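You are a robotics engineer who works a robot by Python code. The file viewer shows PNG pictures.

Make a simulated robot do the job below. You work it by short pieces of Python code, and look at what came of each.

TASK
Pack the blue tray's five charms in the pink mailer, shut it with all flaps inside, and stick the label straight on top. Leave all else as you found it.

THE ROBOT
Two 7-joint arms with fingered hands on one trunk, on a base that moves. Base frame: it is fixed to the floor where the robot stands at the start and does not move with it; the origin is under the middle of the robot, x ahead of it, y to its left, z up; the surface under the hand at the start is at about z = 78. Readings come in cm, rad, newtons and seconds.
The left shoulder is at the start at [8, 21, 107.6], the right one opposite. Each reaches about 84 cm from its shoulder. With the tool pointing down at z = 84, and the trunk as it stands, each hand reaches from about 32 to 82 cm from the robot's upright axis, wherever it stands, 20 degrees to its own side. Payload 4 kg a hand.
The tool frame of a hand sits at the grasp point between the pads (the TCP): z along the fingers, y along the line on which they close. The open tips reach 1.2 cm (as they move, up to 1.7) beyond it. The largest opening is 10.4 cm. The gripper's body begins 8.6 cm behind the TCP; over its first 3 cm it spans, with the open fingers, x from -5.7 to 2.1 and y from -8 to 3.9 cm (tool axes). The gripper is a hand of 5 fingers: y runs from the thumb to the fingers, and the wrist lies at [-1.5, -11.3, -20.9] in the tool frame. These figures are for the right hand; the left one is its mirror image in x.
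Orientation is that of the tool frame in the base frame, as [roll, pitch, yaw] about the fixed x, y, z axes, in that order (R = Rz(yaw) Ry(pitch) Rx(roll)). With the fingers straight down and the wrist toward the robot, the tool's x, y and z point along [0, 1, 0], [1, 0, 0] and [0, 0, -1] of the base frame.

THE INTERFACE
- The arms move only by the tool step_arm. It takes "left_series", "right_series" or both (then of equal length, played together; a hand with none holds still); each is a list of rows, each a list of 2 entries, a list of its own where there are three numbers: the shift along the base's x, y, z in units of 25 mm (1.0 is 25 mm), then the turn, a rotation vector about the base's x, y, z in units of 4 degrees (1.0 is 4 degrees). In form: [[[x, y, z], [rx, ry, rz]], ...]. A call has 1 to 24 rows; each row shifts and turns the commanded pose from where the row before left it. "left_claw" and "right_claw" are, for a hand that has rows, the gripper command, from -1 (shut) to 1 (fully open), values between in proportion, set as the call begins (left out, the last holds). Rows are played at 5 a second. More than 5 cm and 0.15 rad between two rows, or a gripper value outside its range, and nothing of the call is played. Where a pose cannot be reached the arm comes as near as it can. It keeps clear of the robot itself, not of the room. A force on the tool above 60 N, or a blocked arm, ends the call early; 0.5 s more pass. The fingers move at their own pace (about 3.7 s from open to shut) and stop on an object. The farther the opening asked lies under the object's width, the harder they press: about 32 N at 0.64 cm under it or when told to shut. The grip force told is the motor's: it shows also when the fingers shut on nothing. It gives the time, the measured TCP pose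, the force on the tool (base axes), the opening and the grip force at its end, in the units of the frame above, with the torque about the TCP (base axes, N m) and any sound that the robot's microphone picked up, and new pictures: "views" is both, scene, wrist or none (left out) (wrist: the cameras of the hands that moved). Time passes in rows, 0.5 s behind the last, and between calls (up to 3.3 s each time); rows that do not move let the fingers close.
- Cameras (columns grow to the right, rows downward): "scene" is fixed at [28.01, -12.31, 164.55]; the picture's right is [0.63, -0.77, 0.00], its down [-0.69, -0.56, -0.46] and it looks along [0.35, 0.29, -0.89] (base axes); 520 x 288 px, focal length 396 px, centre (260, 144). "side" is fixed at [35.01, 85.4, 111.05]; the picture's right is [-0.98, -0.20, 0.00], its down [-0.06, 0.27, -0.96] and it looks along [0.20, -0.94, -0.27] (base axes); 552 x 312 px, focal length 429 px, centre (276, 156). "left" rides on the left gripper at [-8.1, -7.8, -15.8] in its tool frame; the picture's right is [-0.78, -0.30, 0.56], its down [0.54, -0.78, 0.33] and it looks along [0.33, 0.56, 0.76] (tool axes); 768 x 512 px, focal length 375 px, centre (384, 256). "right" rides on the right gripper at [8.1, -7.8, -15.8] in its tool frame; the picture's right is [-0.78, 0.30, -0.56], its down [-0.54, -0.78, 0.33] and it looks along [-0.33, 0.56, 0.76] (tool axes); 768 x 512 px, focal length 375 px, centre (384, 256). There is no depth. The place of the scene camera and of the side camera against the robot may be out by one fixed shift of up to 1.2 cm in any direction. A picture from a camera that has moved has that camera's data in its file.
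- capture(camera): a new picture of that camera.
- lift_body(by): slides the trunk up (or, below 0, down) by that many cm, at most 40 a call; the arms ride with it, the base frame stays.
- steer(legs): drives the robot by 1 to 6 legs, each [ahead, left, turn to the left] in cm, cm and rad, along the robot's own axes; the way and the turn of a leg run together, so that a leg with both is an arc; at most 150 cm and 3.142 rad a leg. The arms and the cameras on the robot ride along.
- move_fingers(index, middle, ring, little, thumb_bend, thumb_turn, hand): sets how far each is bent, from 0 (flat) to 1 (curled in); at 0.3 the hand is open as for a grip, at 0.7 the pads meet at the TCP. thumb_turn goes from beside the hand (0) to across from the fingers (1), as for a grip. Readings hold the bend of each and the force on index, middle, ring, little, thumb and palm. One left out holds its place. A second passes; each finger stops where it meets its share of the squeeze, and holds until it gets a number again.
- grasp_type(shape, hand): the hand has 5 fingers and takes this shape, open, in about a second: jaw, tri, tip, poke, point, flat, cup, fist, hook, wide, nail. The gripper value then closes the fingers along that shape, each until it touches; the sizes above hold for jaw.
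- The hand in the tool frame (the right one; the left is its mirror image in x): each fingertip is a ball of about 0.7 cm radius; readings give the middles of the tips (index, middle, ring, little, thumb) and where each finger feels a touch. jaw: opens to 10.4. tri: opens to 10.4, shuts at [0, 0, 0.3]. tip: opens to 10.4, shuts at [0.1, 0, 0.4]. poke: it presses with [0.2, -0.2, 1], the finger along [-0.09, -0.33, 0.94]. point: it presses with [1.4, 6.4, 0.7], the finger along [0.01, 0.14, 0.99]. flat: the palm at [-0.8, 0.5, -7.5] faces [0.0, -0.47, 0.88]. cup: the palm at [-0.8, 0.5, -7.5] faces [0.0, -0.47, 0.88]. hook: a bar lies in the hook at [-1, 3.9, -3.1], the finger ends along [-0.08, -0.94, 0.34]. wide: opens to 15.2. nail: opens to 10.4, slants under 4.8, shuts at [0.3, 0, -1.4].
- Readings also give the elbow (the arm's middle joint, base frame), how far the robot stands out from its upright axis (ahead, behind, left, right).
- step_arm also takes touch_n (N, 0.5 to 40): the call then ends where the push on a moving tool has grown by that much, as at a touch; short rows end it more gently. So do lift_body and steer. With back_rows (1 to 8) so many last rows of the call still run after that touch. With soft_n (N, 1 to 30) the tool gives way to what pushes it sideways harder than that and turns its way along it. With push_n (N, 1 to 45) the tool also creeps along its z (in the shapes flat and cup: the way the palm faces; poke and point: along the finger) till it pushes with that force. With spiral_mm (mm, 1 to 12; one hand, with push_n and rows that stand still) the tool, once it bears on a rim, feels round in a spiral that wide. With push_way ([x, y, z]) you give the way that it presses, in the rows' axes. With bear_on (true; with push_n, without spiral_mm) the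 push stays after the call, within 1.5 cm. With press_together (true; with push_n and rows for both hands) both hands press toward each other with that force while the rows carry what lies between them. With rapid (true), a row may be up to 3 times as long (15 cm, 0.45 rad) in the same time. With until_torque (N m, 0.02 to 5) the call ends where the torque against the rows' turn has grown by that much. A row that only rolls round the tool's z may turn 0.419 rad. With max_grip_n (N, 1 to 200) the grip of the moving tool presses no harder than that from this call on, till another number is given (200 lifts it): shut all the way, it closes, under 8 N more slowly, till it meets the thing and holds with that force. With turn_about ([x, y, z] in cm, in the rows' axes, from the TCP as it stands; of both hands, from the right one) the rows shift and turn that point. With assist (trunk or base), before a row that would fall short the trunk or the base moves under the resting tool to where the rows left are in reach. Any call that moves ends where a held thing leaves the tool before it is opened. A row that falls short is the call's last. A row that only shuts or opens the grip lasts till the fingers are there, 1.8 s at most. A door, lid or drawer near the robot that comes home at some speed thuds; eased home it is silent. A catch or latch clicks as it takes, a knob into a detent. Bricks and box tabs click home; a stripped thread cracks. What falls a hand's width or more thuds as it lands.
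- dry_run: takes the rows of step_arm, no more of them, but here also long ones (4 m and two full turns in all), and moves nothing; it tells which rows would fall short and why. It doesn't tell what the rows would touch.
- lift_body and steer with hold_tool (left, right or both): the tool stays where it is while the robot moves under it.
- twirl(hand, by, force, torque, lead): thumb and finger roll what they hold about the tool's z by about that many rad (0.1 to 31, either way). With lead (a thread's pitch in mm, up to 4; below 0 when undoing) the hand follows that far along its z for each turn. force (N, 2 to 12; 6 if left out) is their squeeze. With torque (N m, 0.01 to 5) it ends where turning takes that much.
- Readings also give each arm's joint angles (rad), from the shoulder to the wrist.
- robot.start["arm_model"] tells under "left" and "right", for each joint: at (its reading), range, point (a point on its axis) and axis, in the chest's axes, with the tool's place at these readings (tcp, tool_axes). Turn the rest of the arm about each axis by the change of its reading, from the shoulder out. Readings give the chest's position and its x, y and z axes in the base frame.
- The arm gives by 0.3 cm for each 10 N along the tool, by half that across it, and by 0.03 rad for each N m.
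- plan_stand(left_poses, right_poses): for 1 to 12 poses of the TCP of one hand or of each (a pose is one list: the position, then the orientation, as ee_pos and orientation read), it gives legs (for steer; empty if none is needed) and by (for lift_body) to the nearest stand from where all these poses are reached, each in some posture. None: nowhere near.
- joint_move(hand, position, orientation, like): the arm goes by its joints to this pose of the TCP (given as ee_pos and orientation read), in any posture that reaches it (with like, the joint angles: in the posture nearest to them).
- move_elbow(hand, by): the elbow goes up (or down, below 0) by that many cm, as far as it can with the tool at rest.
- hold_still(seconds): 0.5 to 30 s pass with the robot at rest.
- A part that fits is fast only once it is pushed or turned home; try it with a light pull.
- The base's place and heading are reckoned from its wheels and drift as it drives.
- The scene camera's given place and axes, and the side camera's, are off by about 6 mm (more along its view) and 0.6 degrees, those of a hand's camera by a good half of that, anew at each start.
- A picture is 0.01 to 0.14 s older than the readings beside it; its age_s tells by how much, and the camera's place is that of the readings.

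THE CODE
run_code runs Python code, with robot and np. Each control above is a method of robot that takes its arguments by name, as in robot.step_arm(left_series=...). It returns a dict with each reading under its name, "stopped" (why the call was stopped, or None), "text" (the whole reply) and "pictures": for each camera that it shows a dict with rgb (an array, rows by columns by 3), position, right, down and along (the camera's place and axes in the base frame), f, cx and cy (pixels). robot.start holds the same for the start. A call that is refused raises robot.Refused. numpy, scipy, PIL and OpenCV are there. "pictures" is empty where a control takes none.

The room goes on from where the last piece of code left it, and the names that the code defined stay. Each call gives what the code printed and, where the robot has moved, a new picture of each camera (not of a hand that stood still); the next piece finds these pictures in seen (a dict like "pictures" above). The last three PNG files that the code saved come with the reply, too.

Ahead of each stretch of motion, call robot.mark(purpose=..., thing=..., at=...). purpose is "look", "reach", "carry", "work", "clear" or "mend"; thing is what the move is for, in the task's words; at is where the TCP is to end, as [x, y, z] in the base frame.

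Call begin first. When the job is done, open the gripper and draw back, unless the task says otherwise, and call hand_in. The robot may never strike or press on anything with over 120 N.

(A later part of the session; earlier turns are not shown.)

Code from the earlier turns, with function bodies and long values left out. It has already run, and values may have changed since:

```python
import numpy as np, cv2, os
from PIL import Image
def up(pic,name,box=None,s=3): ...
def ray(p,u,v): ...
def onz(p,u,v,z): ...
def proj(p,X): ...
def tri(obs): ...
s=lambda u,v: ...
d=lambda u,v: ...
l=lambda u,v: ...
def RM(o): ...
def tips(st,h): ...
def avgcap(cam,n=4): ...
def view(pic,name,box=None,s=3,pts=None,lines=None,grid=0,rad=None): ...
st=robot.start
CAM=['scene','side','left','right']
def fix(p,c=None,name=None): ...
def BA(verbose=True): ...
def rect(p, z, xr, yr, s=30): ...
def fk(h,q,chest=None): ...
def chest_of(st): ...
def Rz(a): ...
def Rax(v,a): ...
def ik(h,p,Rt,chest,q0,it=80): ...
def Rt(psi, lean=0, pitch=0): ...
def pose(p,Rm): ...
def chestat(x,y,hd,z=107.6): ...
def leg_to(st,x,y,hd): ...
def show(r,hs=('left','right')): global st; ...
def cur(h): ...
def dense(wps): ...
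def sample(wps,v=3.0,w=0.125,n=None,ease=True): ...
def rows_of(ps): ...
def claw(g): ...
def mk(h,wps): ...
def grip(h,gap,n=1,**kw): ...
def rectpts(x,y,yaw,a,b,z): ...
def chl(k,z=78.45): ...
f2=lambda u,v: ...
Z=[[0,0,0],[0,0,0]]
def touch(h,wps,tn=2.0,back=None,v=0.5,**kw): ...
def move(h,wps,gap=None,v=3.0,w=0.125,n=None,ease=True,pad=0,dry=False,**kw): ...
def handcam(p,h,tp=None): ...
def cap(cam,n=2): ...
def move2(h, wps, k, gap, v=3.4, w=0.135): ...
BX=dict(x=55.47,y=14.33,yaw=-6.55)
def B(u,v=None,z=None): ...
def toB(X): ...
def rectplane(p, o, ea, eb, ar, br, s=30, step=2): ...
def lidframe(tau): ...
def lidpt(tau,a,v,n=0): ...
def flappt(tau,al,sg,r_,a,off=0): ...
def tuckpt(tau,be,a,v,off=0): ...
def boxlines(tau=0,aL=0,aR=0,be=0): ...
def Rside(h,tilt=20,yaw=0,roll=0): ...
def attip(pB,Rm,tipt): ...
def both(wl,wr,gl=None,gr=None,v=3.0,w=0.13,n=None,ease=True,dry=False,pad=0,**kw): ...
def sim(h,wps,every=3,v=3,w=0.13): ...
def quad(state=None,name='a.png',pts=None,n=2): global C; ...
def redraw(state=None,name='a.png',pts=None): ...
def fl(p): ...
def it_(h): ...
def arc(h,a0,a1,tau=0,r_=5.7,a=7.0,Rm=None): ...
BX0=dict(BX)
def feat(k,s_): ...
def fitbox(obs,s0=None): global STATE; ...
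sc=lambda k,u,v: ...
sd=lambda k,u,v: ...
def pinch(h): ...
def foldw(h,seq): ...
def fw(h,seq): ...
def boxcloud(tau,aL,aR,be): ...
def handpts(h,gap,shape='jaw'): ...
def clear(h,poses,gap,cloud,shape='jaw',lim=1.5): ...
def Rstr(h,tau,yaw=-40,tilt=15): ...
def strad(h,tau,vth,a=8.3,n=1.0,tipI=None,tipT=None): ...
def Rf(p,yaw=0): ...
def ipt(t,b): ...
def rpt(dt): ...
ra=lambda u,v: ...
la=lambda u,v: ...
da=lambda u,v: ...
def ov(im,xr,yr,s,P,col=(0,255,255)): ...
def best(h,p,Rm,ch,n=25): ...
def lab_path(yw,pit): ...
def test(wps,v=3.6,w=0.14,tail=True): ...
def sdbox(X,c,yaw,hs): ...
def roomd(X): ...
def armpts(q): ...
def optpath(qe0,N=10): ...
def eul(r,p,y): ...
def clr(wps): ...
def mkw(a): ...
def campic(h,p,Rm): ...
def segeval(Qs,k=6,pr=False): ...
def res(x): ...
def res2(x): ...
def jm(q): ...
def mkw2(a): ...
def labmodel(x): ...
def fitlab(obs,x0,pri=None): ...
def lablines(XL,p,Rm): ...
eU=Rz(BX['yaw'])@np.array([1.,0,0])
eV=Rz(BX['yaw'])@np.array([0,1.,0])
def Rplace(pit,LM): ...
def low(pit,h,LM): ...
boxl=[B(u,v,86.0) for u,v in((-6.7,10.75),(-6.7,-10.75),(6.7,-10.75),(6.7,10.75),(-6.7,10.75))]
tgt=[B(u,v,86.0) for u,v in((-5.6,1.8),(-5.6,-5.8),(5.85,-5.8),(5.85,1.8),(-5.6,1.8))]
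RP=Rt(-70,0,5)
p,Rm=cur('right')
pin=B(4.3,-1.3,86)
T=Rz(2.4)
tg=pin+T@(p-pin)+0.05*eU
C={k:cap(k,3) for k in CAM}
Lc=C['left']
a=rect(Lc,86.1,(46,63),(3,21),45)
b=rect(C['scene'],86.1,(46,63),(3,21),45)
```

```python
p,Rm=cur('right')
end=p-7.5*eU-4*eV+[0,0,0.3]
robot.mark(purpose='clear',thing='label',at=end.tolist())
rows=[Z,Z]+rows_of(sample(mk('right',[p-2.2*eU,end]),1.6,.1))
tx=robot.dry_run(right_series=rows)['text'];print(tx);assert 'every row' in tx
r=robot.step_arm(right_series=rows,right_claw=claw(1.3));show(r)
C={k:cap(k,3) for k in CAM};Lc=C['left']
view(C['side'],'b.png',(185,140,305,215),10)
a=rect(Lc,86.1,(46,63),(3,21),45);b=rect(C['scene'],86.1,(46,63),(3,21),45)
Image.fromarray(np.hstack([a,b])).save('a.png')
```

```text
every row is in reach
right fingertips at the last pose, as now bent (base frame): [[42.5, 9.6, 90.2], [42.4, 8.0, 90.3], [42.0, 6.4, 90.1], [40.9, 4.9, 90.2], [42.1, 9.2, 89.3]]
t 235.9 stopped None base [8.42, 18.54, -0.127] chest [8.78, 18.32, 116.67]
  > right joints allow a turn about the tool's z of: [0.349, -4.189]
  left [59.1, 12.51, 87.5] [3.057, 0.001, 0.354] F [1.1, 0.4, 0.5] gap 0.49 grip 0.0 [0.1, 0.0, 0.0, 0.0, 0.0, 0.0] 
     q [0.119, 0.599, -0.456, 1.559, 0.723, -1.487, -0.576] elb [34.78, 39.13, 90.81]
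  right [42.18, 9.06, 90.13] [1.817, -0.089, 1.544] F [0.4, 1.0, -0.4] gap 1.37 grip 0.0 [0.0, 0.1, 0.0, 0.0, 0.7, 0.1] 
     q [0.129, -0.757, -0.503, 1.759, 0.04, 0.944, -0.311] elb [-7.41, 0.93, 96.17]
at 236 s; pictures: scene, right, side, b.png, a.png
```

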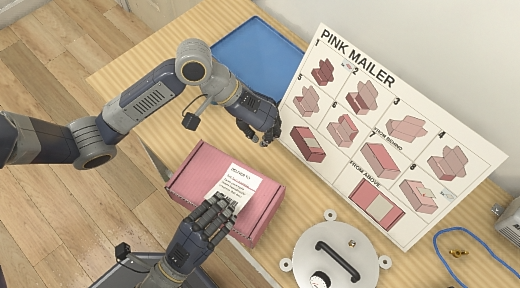

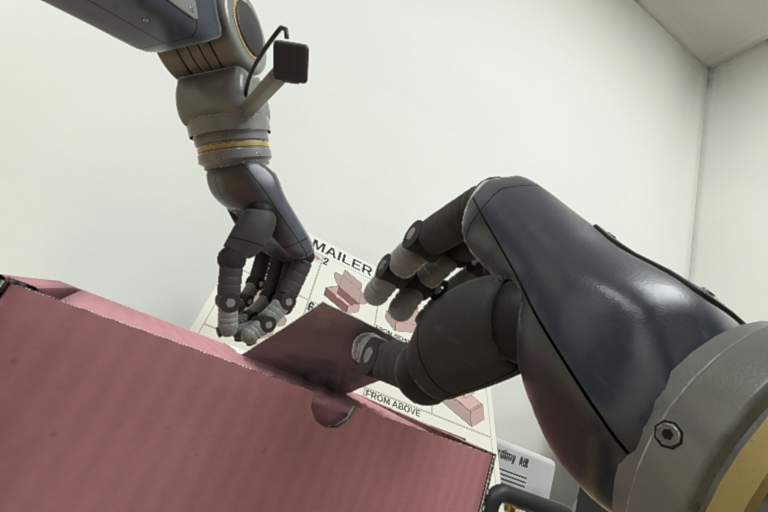

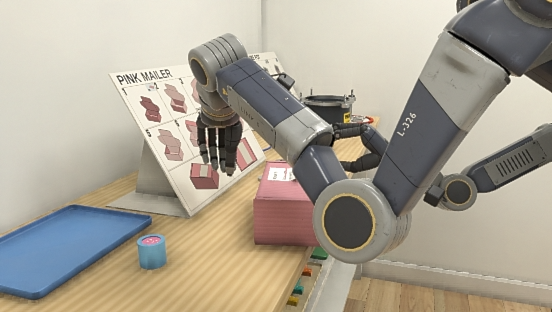

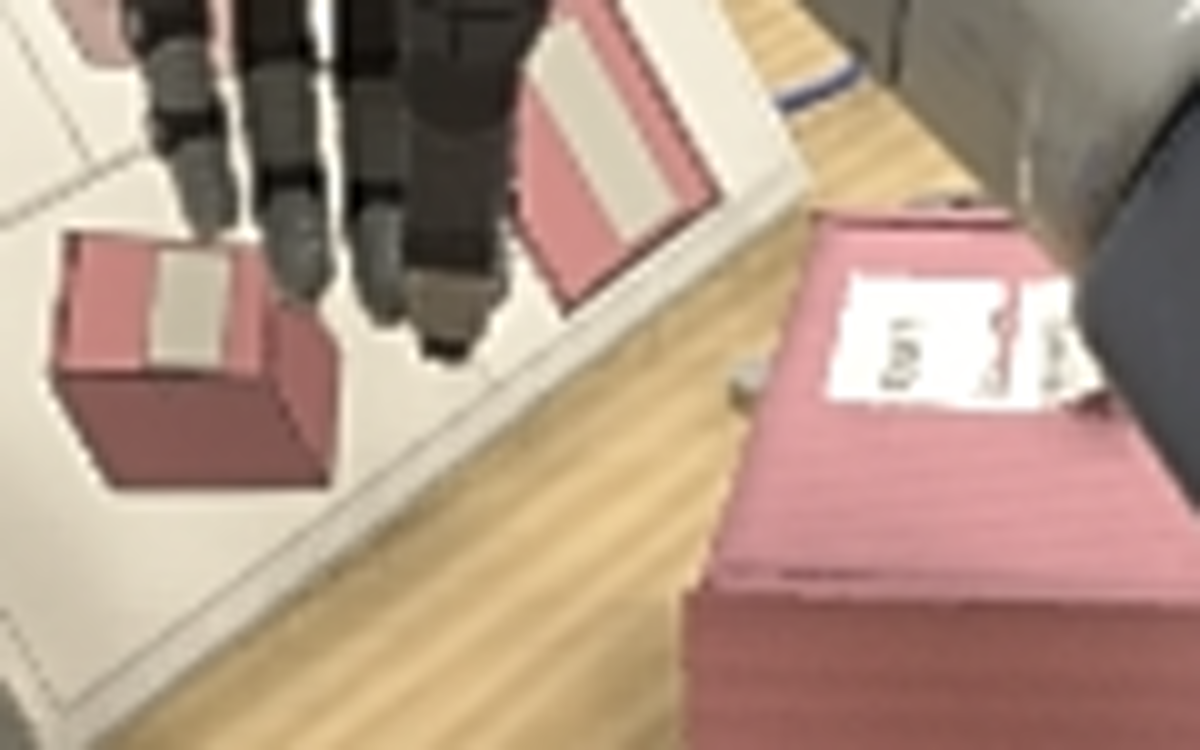

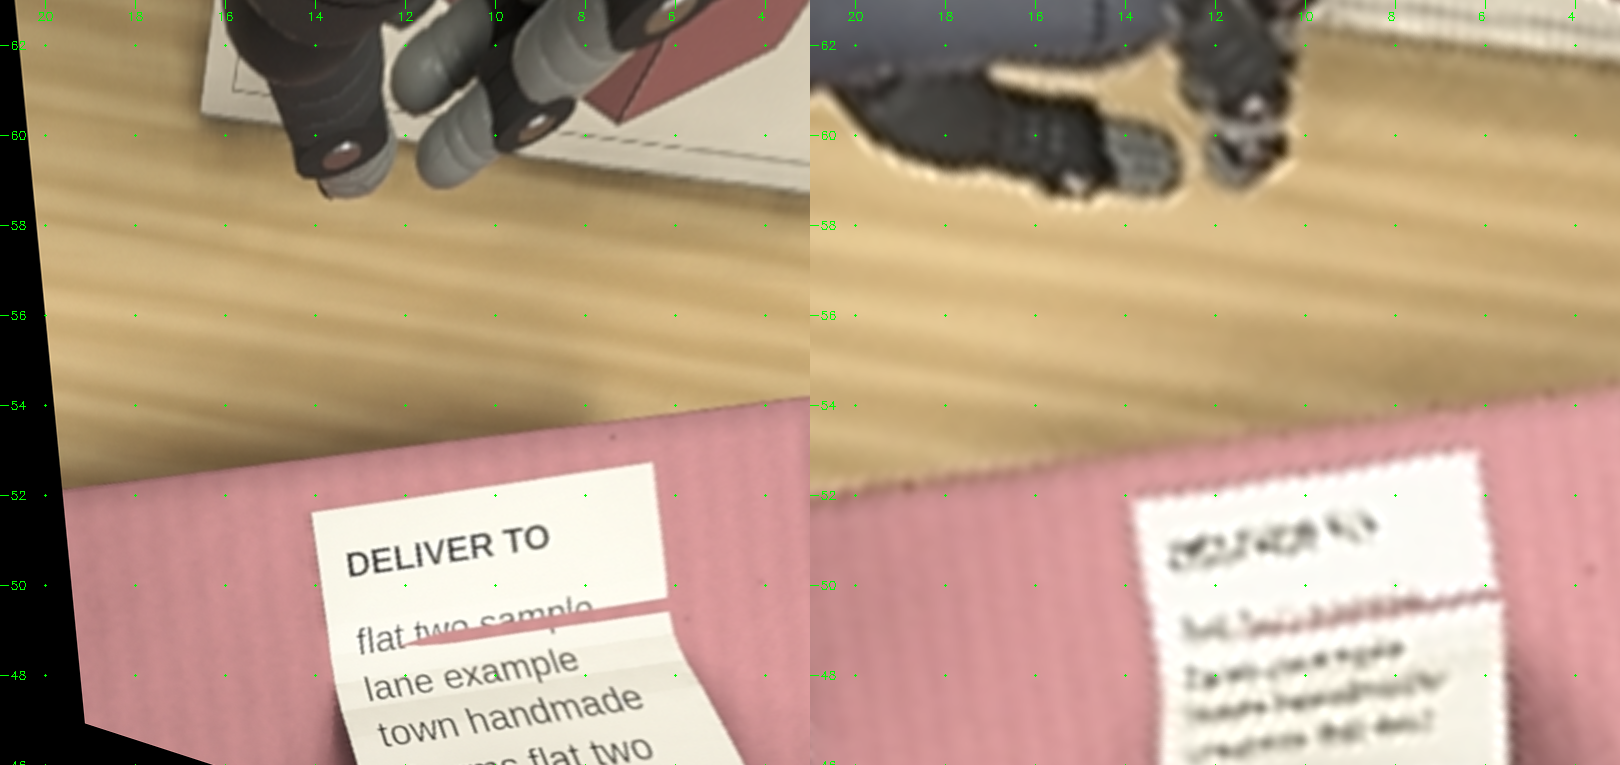

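```python
a=rect(C['left'],86.0,(36,58),(-2,26),27);b=rect(C['scene'],86.0,(36,58),(-2,26),27)
BXold=dict(BX);print(BX0)
BX.update(x=46.55,y=11.3,yaw=7.2)
eU=Rz(BX['yaw'])@np.array([1.,0,0]);eV=Rz(BX['yaw'])@np.array([0,1.,0])
print(B(1,0,0)-B(0,0,0),eU)
boxl=[B(u,v,86.0) for u,v in((-6.7,10.75),(-6.7,-10.75),(6.7,-10.75),(6.7,10.75),(-6.7,10.75))]
for im in(a,b): ov(im,(36,58),(-2,26),27,boxl)
Image.fromarray(np.hstack([a,b])).save('a.png')
view(C['left'],'b.png',(380,130,768,512),3,lines=[boxl]);view(C['right'],'c.png',(160,220,520,480),4,lines=[boxl[:2]])
print([toB(t) for t in tips(st,'right')],st.get('right_touch'))
```

```text
{'x': 55.47, 'y': 14.33, 'yaw': -6.55}
[0.99 0.13 0.  ] [0.99 0.13 0.  ]
[array([-3.66, -1.25, 91.39]), array([-4.09, -2.97, 91.25]), array([-4.68, -4.47, 91.28]), array([-6.06, -5.84, 91.57]), array([-4.7 , -1.5 , 88.51])] [None, None, None, None, [0.05, -1.0, 0.53]]
at 236 s; pictures: a.png, b.png, c.png
```

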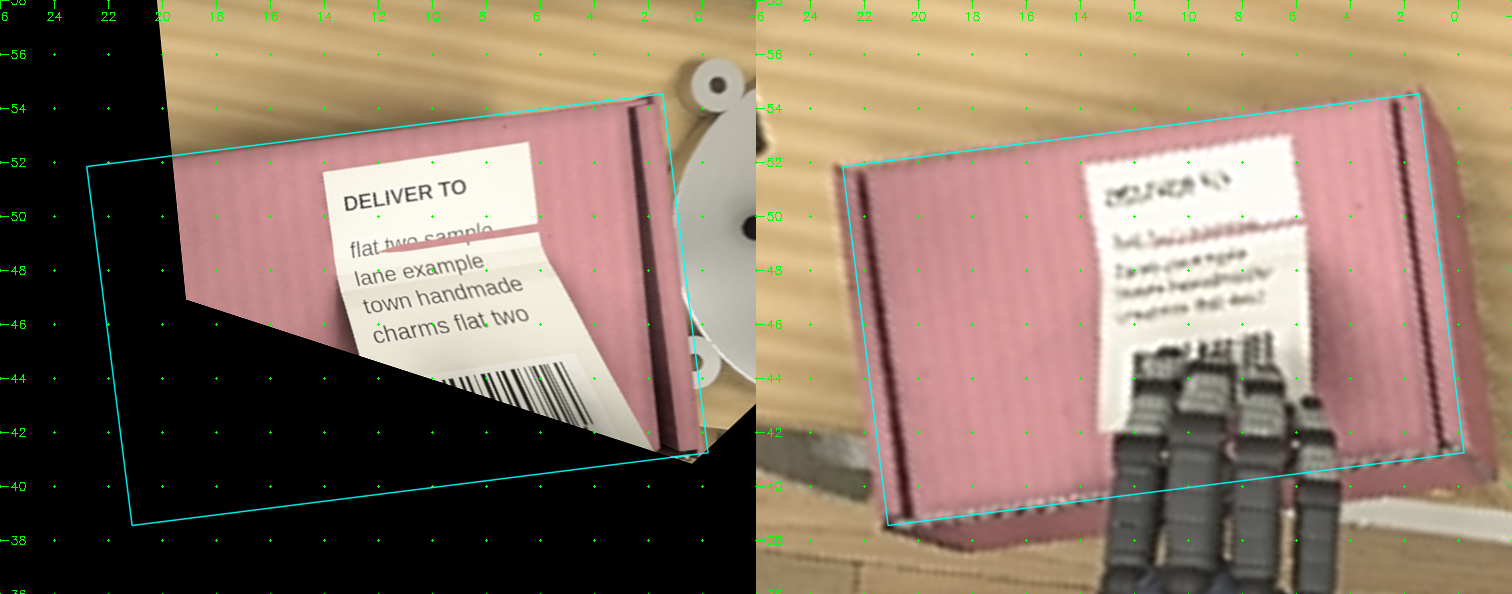

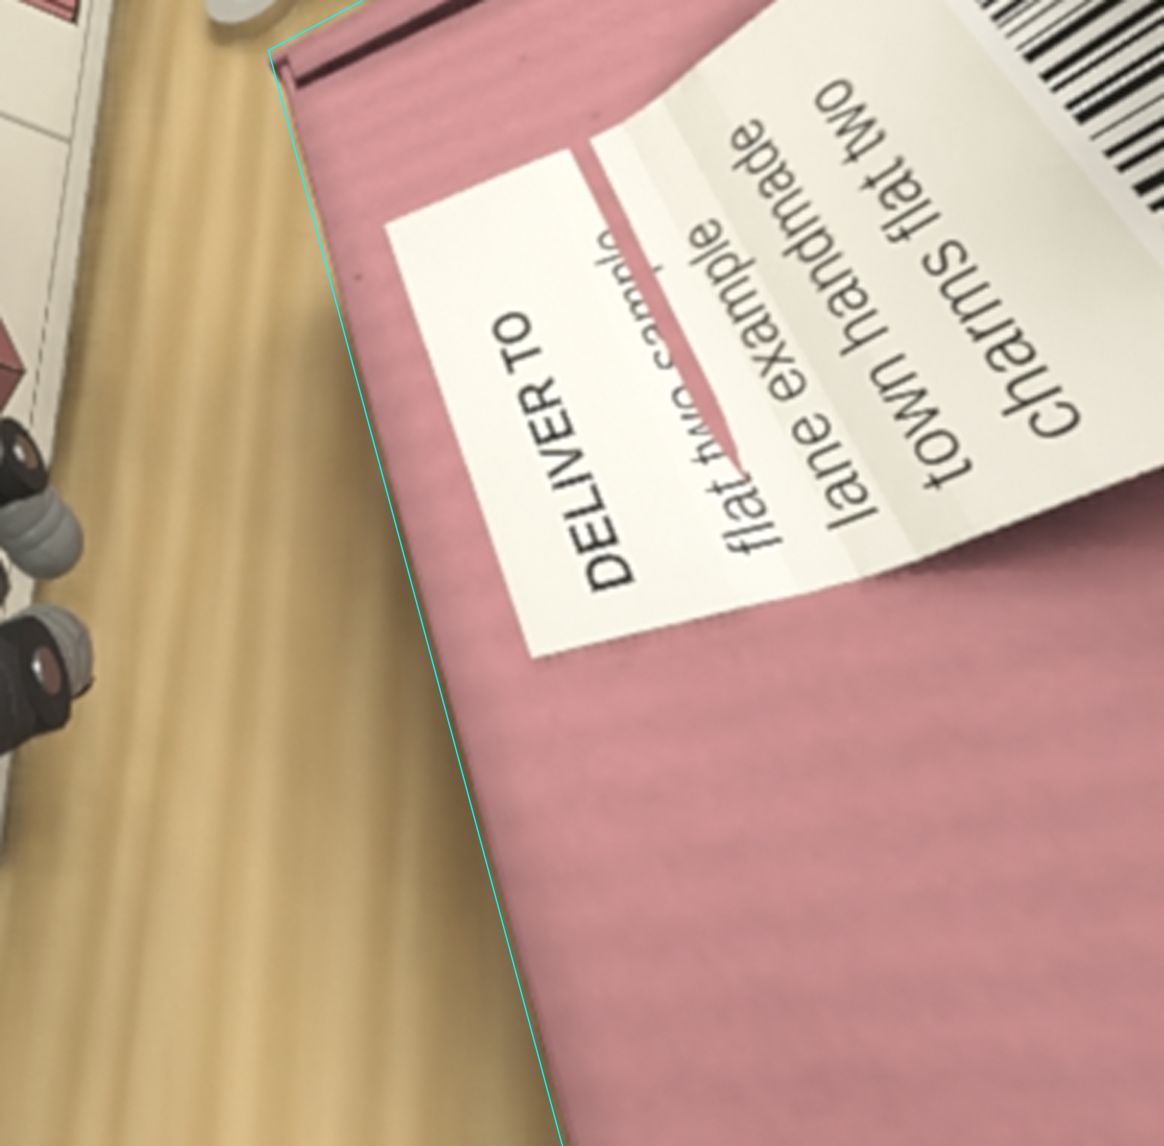

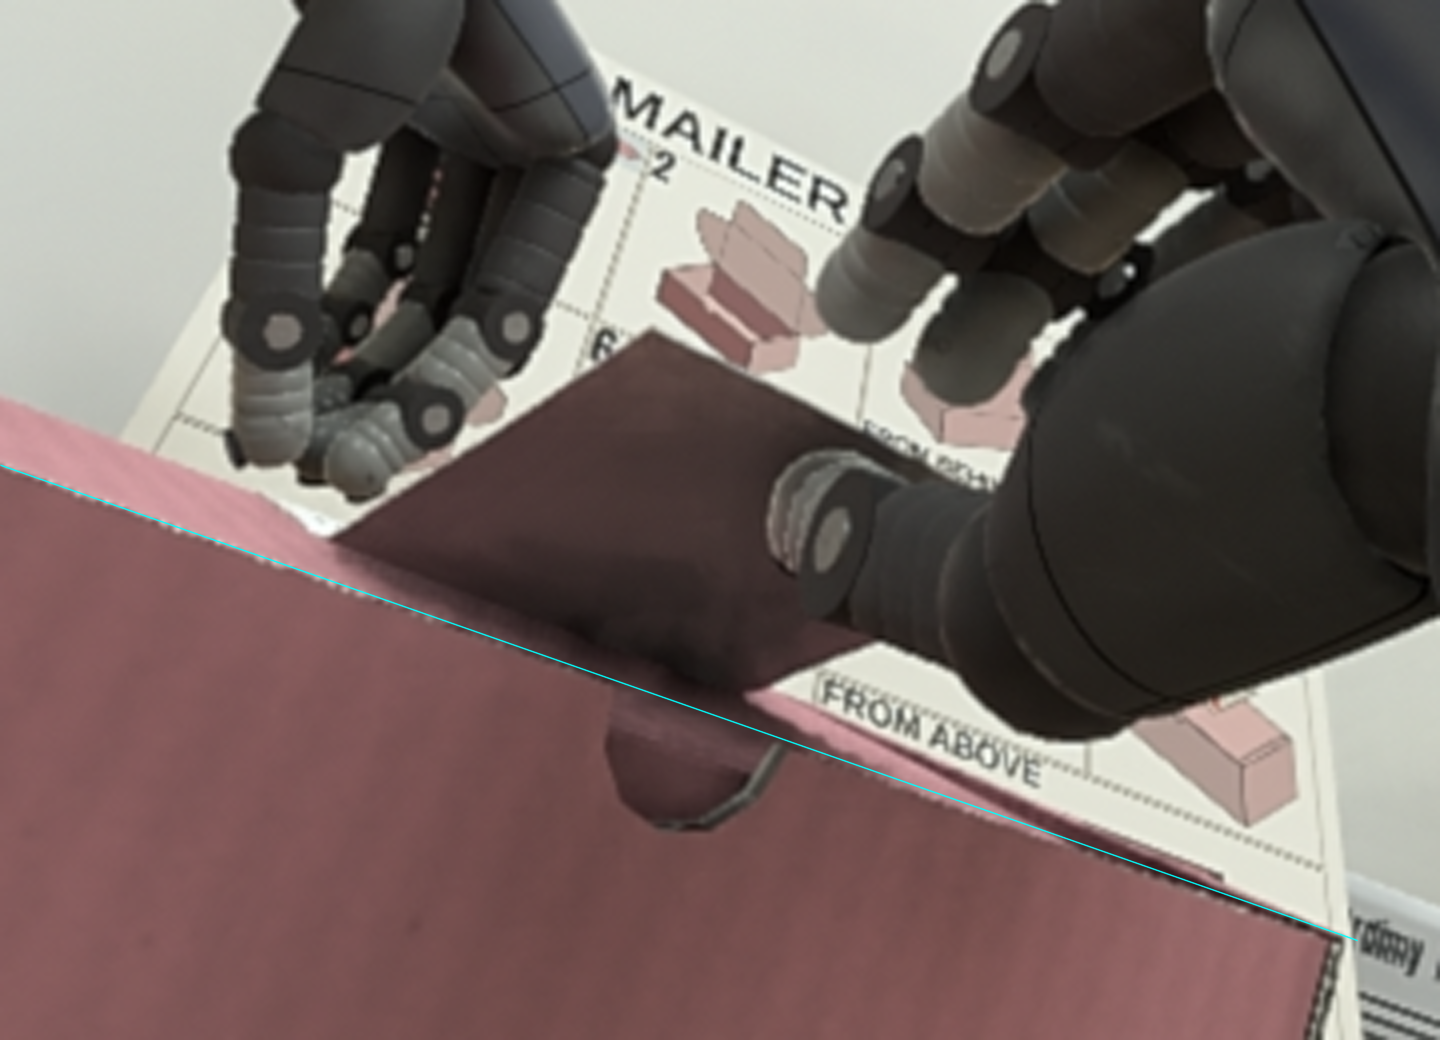

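```python
pl,Rl=cur('left');RP=Rt(-68,0,2)
robot.mark(purpose='mend',thing='label',at=B(3.7,-2.2,87.3).tolist())
move('left',[(B(7.5,-1.3,88.7),RP),B(4.2,-2.15,88.5),B(3.7,-2.2,87.9)],v=1.6)
r=robot.step_arm(left_series=[Z]*7,push_n=8,push_way=[0,0,-1],bear_on=True);show(r)
C={k:cap(k,3) for k in CAM}
print([toB(t) for t in tips(st,'left')],st.get('left_touch'))
view(C['left'],'a.png',(220,130,720,512),3,lines=[boxl]);view(C['right'],'c.png',(160,220,520,480),3,lines=[boxl[:2]])
```

```text
t 238.0 stopped None base [8.42, 18.54, -0.127] chest [8.74, 18.34, 116.78]
  > left joints allow a turn about the tool's z of: [3.142, -1.571]
  left [50.6, 9.64, 87.91] [3.104, -0.001, 0.385] F [0.1, 0.2, -0.3] gap 0.49 grip 0.0 [0.1, 0.0, 0.1, 0.0, 0.0, 0.0] 
     q [0.026, 0.466, -0.545, 1.82, 0.548, -1.566, -0.33] elb [31.27, 37.91, 88.98]
t 239.7 stopped None base [8.42, 18.54, -0.127] chest [8.74, 18.36, 116.74]
  > left joints allow a turn about the tool's z of: [3.142, -1.571]
  left [50.63, 9.72, 87.27] [3.105, -0.002, 0.384] F [-0.5, 0.5, 7.8] gap 0.23 grip 0.1 [0.0, 0.0, 0.0, 0.0, 7.4, 0.0] 
     q [0.03, 0.45, -0.546, 1.813, 0.539, -1.548, -0.342] elb [30.74, 38.06, 89.12]
  right [42.15, 9.01, 90.12] [1.817, -0.089, 1.544] F [0.5, -0.1, 0.2] gap 1.33 grip 0.1 [0.0, 0.1, 0.1, 0.0, 0.7, 0.0] 
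     q [0.131, -0.756, -0.504, 1.756, 0.04, 0.946, -0.312] elb [-7.41, 0.93, 96.17]
[array([ 3.44, -3.08, 86.97]), array([ 5.14, -2.7 , 86.87]), array([ 6.66, -2.3 , 87.32]), array([ 8.26, -1.99, 88.47]), array([ 3.62, -1.28, 86.9 ])] [None, None, None, None, [-0.31, -1.31, 1.26]]
at 240 s; pictures: scene, left, side, a.png, c.png
```

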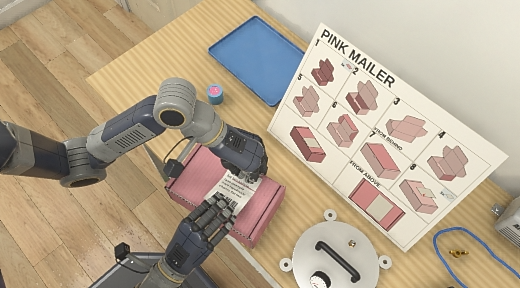

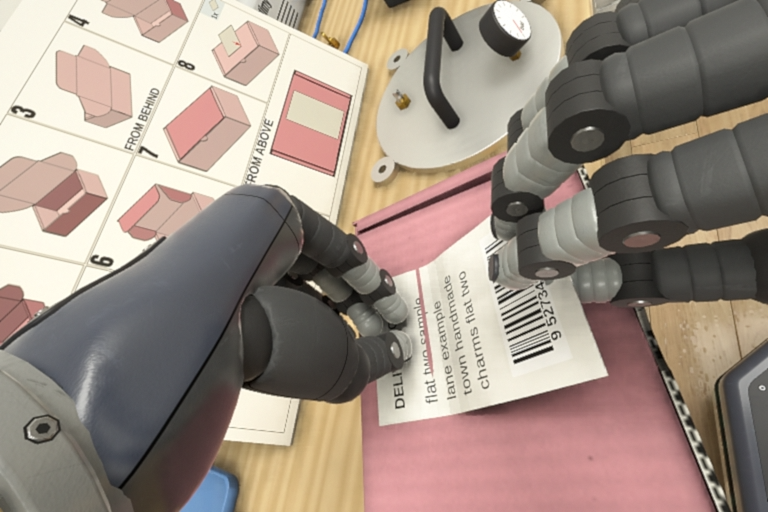

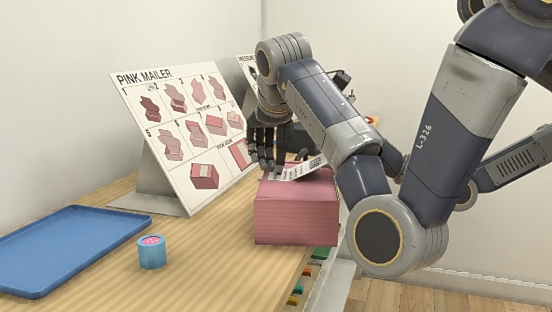

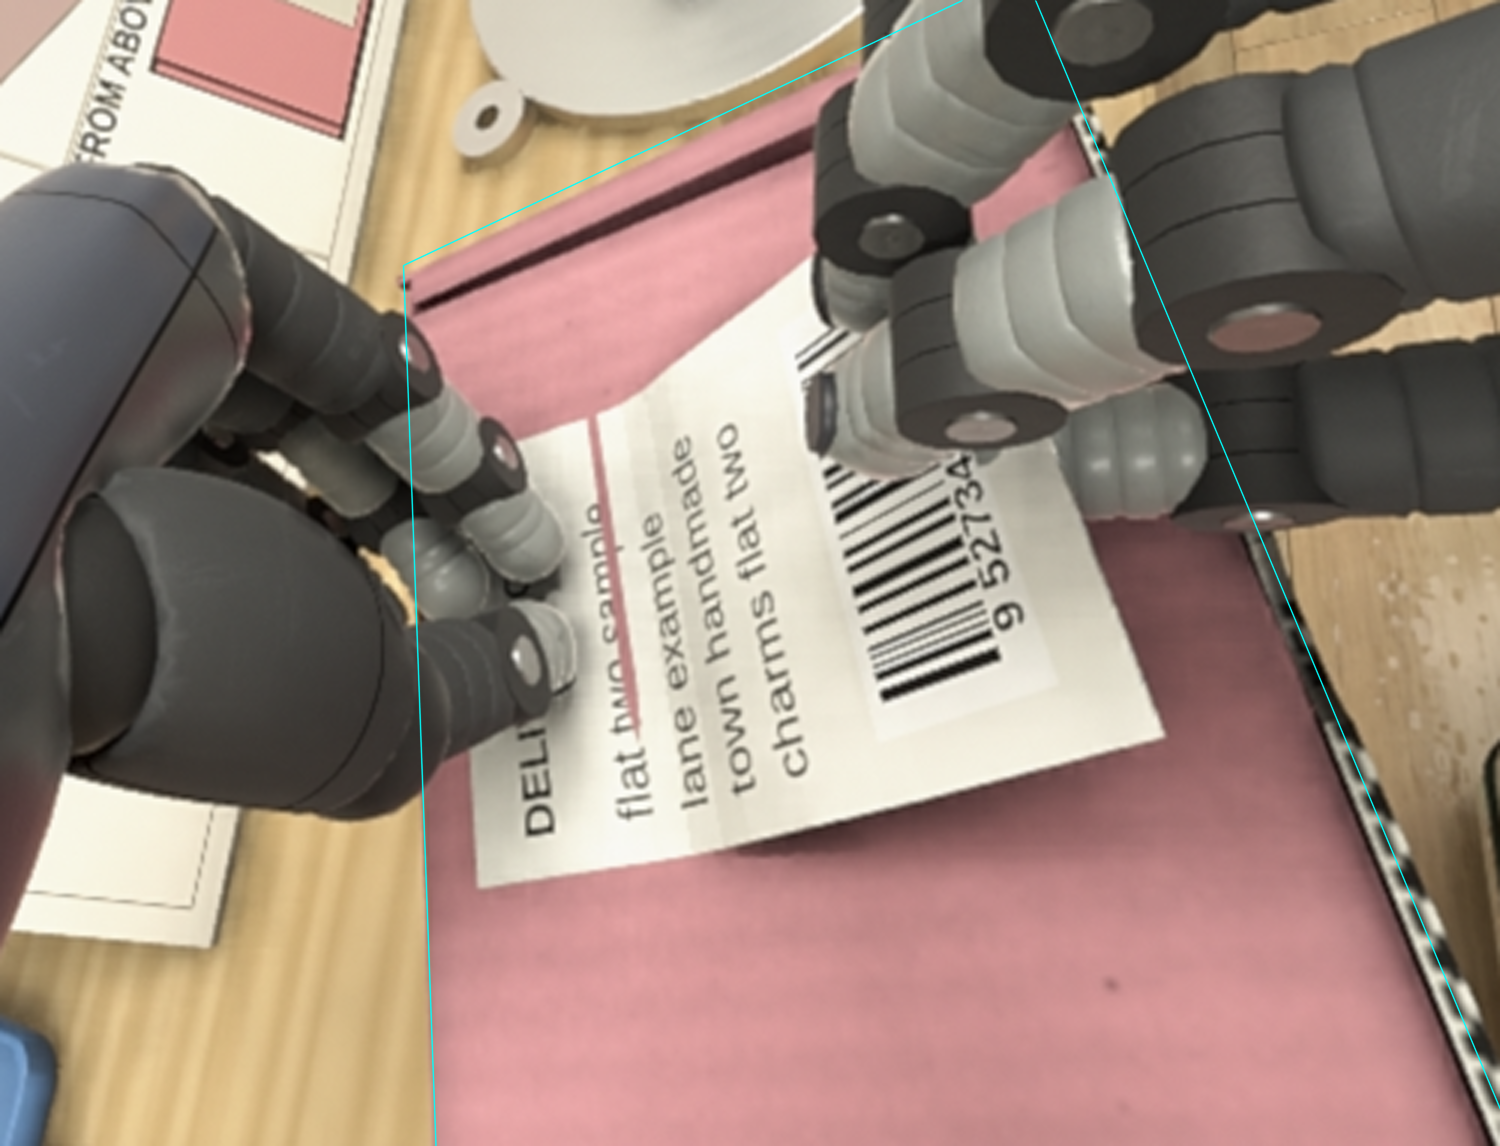

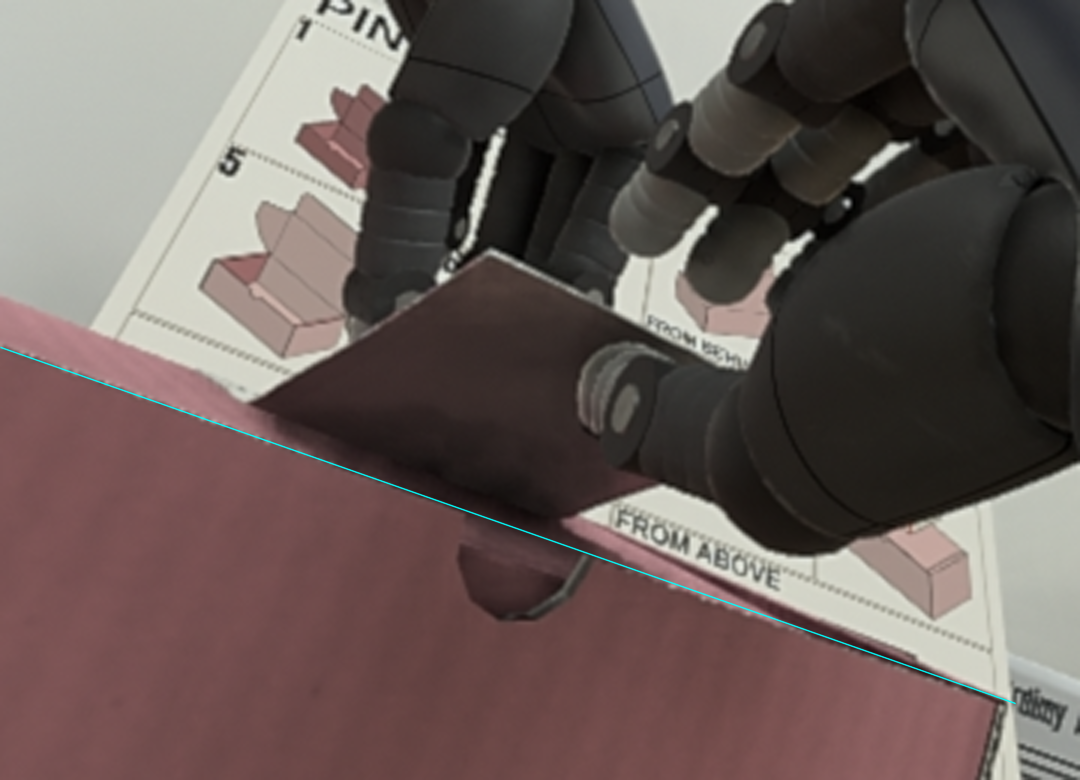

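```python
p,Rm=cur('right');end=p-2.4*eU
robot.mark(purpose='mend',thing='label',at=end.tolist())
move('right',[end,end-3*eU-6*eV],dry=True)
r=touch('right',[end],tn=4.0,v=0.3)
C={k:cap(k,3) for k in CAM}
print(st['left_wrist_force'],st['left_ee_pos'])
view(C['left'],'a.png',(220,130,720,512),3,lines=[boxl]);view(C['right'],'c.png',(160,220,520,480),3,lines=[boxl[:2]])
```

```text
5 every row is in reach
right fingertips at the last pose, as now bent (base frame): [[38.3, 2.9, 91.3], [38.1, 1.2, 91.1], [37.7, -0.4, 91.2], [36.6, -1.9, 91.5], [37.4, 2.6, 88.3]]
t 241.3 stopped stopped in row 4 (right hand): the force on the tool changed by as much as was asked; the commanded pose now lies on the row's line, as far along as the tool got base [8.42, 18.54, -0.127] chest [8.79, 18.33, 116.75]
  > right joints allow a turn about the tool's z of: [0.349, -4.189]
  > stopped in row 4 (right hand): the force on the tool changed by as much as was asked; the commanded pose now lies on the row's line, as far along as the tool got
  right [41.46, 9.04, 90.17] [1.814, -0.087, 1.544] F [-0.4, 0.9, -0.6] gap 1.33 grip 0.0 [0.0, 0.0, 0.0, 0.0, 0.4, 0.0] 
     q [0.122, -0.771, -0.501, 1.754, 0.037, 0.963, -0.312] elb [-7.61, 0.76, 96.31]
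[0.1, -0.7, 5.2] [50.56, 9.59, 87.07]
at 241 s; pictures: scene, right, side, a.png, c.png
```

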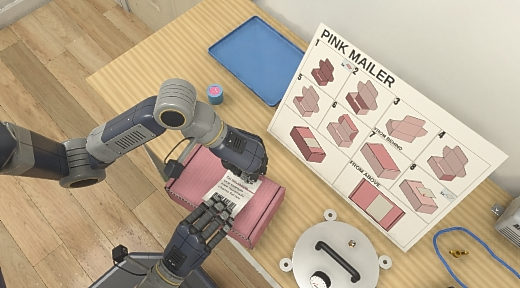

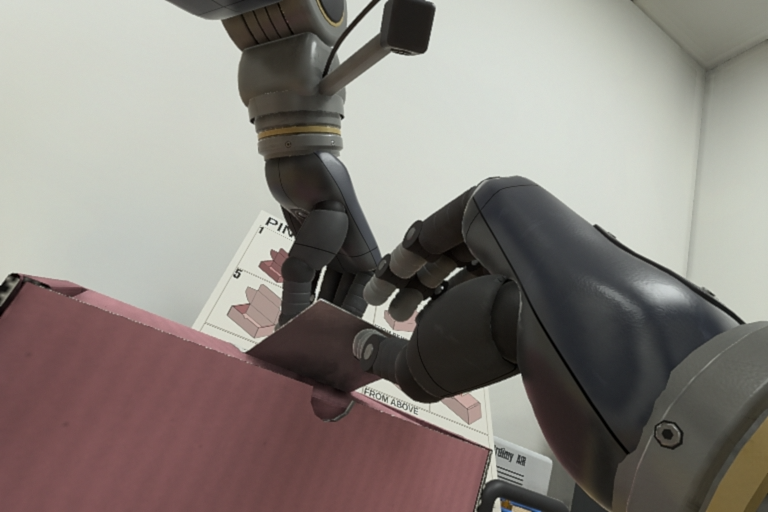

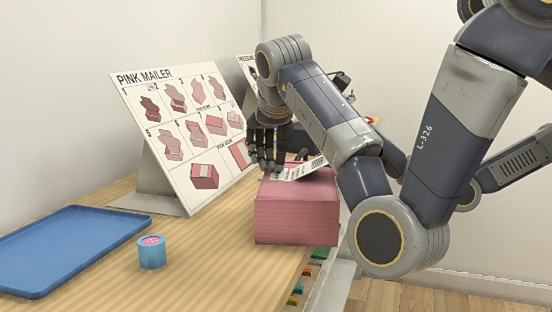

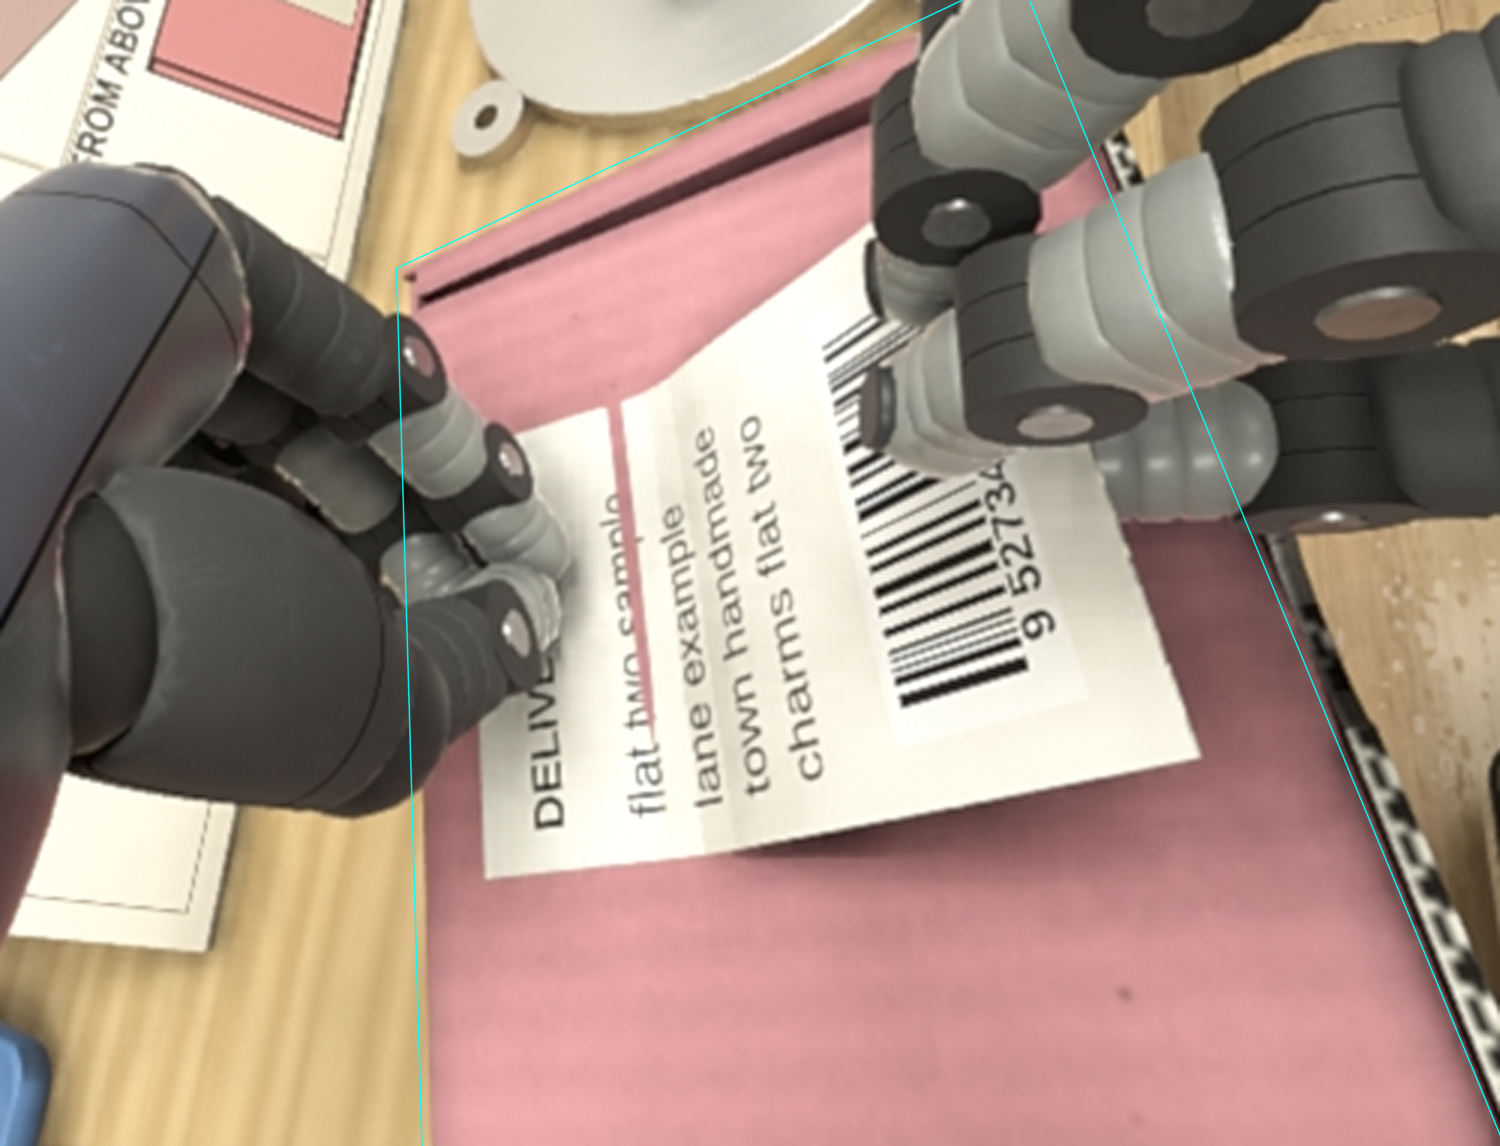

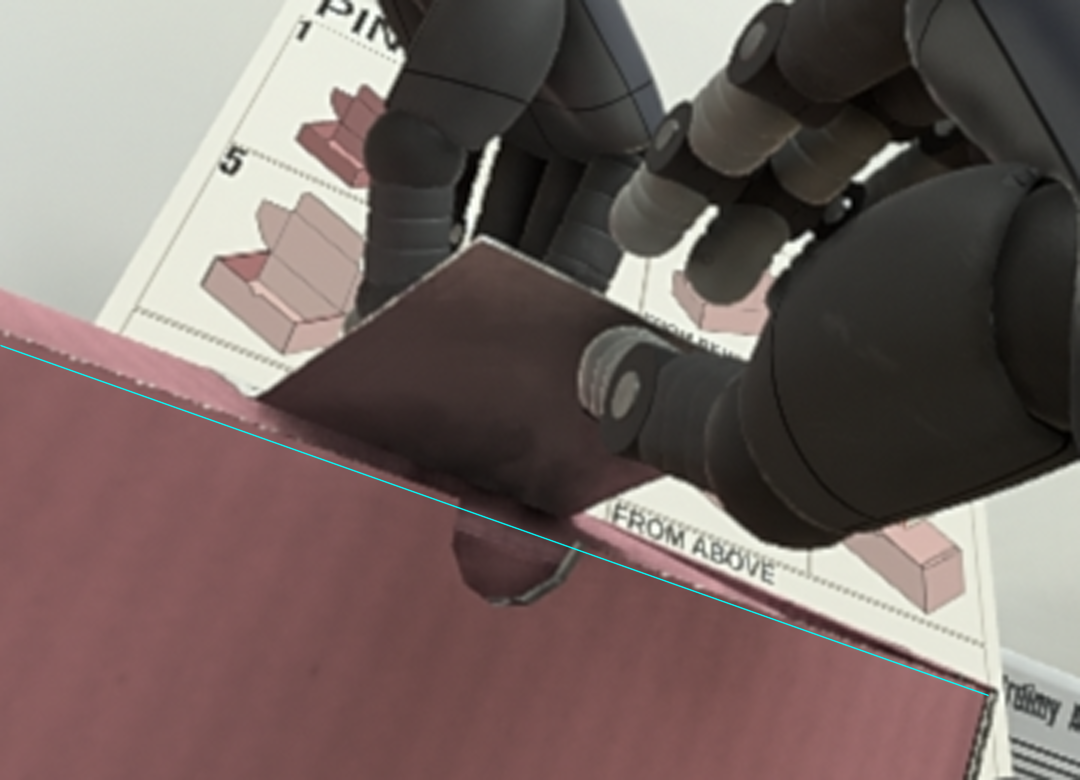

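```python
print(r['text'])
print([toB(t) for t in tips(st,'right')],[toB(t) for t in tips(st,'left')])
FLn=tri([(C['left'],220+1201/3,130+758/3),(C['right'],160+480/3,220+237/3)]);print(FLn,toB(FLn[0]))
p,Rm=cur('right');print(Rm.T@(FLn[0]-p))
view(C['right'],'a.png',(290,270,450,400),9,pts=[p+Rm@np.array(st['right_touch'][4])]+list(tips(st,'right')))
view(C['left'],'b.png',(480,200,700,400),6,pts=[p+Rm@np.array(st['right_touch'][4])]+list(tips(st,'right')))
view(C['side'],'c.png',(230,120,360,260),8)
```

```text
t: 241.3
left_ee_pos: [50.56, 9.59, 87.07]
left_orientation: [3.101, -0.001, 0.385]
left_wrist_force: [0.1, -0.7, 5.2]
left_still pressing with: 8
left_moment: [-0.05, -0.01, 0.0]
left_finger_gap: 0.33
left_finger_force: 12.1
left_shape: jaw
left_bend: [0.71, 0.71, 0.69, 0.69, 0.73, 1.0]
left_finger forces: [0.0, 0.0, 0.1, 0.1, 0.0, 0.0]
left_fingertips: [[-0.56, 0.59, 0.32], [1.06, 0.49, 0.28], [2.66, 0.93, -0.01], [4.29, 1.08, -1.15], [-0.11, -0.29, 0.1]]
left_joint angles: [0.03, 0.443, -0.548, 1.812, 0.538, -1.539, -0.347]
left_elbow: [30.69, 38.22, 89.04]
right_ee_pos: [41.46, 9.04, 90.17]
right_orientation: [1.814, -0.087, 1.544]
right_wrist_force: [-0.4, 0.9, -0.6]
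right_moment: [0.0, -0.01, -0.03]
right_finger_gap: 1.33
right_finger_force: 0.0
right_shape: jaw
right_bend: [0.64, 0.65, 0.65, 0.65, 0.64, 1.0]
right_finger forces: [0.0, 0.0, 0.0, 0.0, 0.4, 0.0]
right_fingertips: [[0.67, 1.38, 0.56], [-1.1, 1.36, 0.4], [-2.66, 1.44, 0.01], [-4.19, 1.57, -1.21], [0.05, -1.47, 0.28]]
right_touch: [-, -, -, -, [0.25, -0.83, 0.54]]
right_joint angles: [0.122, -0.771, -0.501, 1.754, 0.037, 0.963, -0.312]
right_elbow: [-7.61, 0.76, 96.31]
right joints allow a turn about the tool's z of: [0.349, -4.189]
trunk travel left (down, up): [-54.2, 29.8]
robot x, y, heading: [8.42, 18.54, -0.127]
stands out: [49.3, 27.0, 28.8, 28.2]
chest position: [8.79, 18.33, 116.75]
chest axes: [[0.9918, -0.1277, -0.0008], [0.1277, 0.9918, -0.0002], [0.0008, 0.0001, 1.0]]
stopped in row 4 (right hand): the force on the tool changed by as much as was asked; the commanded pose now lies on the row's line, as far along as the tool got
[array([-4.38, -1.18, 91.43]), array([-4.81, -2.9 , 91.29]), array([-5.4 , -4.4 , 91.33]), array([-6.78, -5.76, 91.61]), array([-5.39, -1.41, 88.69])] [array([ 3.38, -2.92, 86.77]), array([ 4.92, -2.41, 86.81]), array([ 6.57, -2.41, 87.12]), array([ 8.17, -2.1 , 88.27]), array([ 3.58, -1.95, 86.96])]
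(array([40.8 , 12.74, 89.6 ]), [array([ 0.1, -0.4]), array([-0.3, -0.1])]) [-5.53  2.15 89.6 ]
[ 3.62 -1.04 -0.52]
at 241 s; pictures: a.png, b.png, c.png
```

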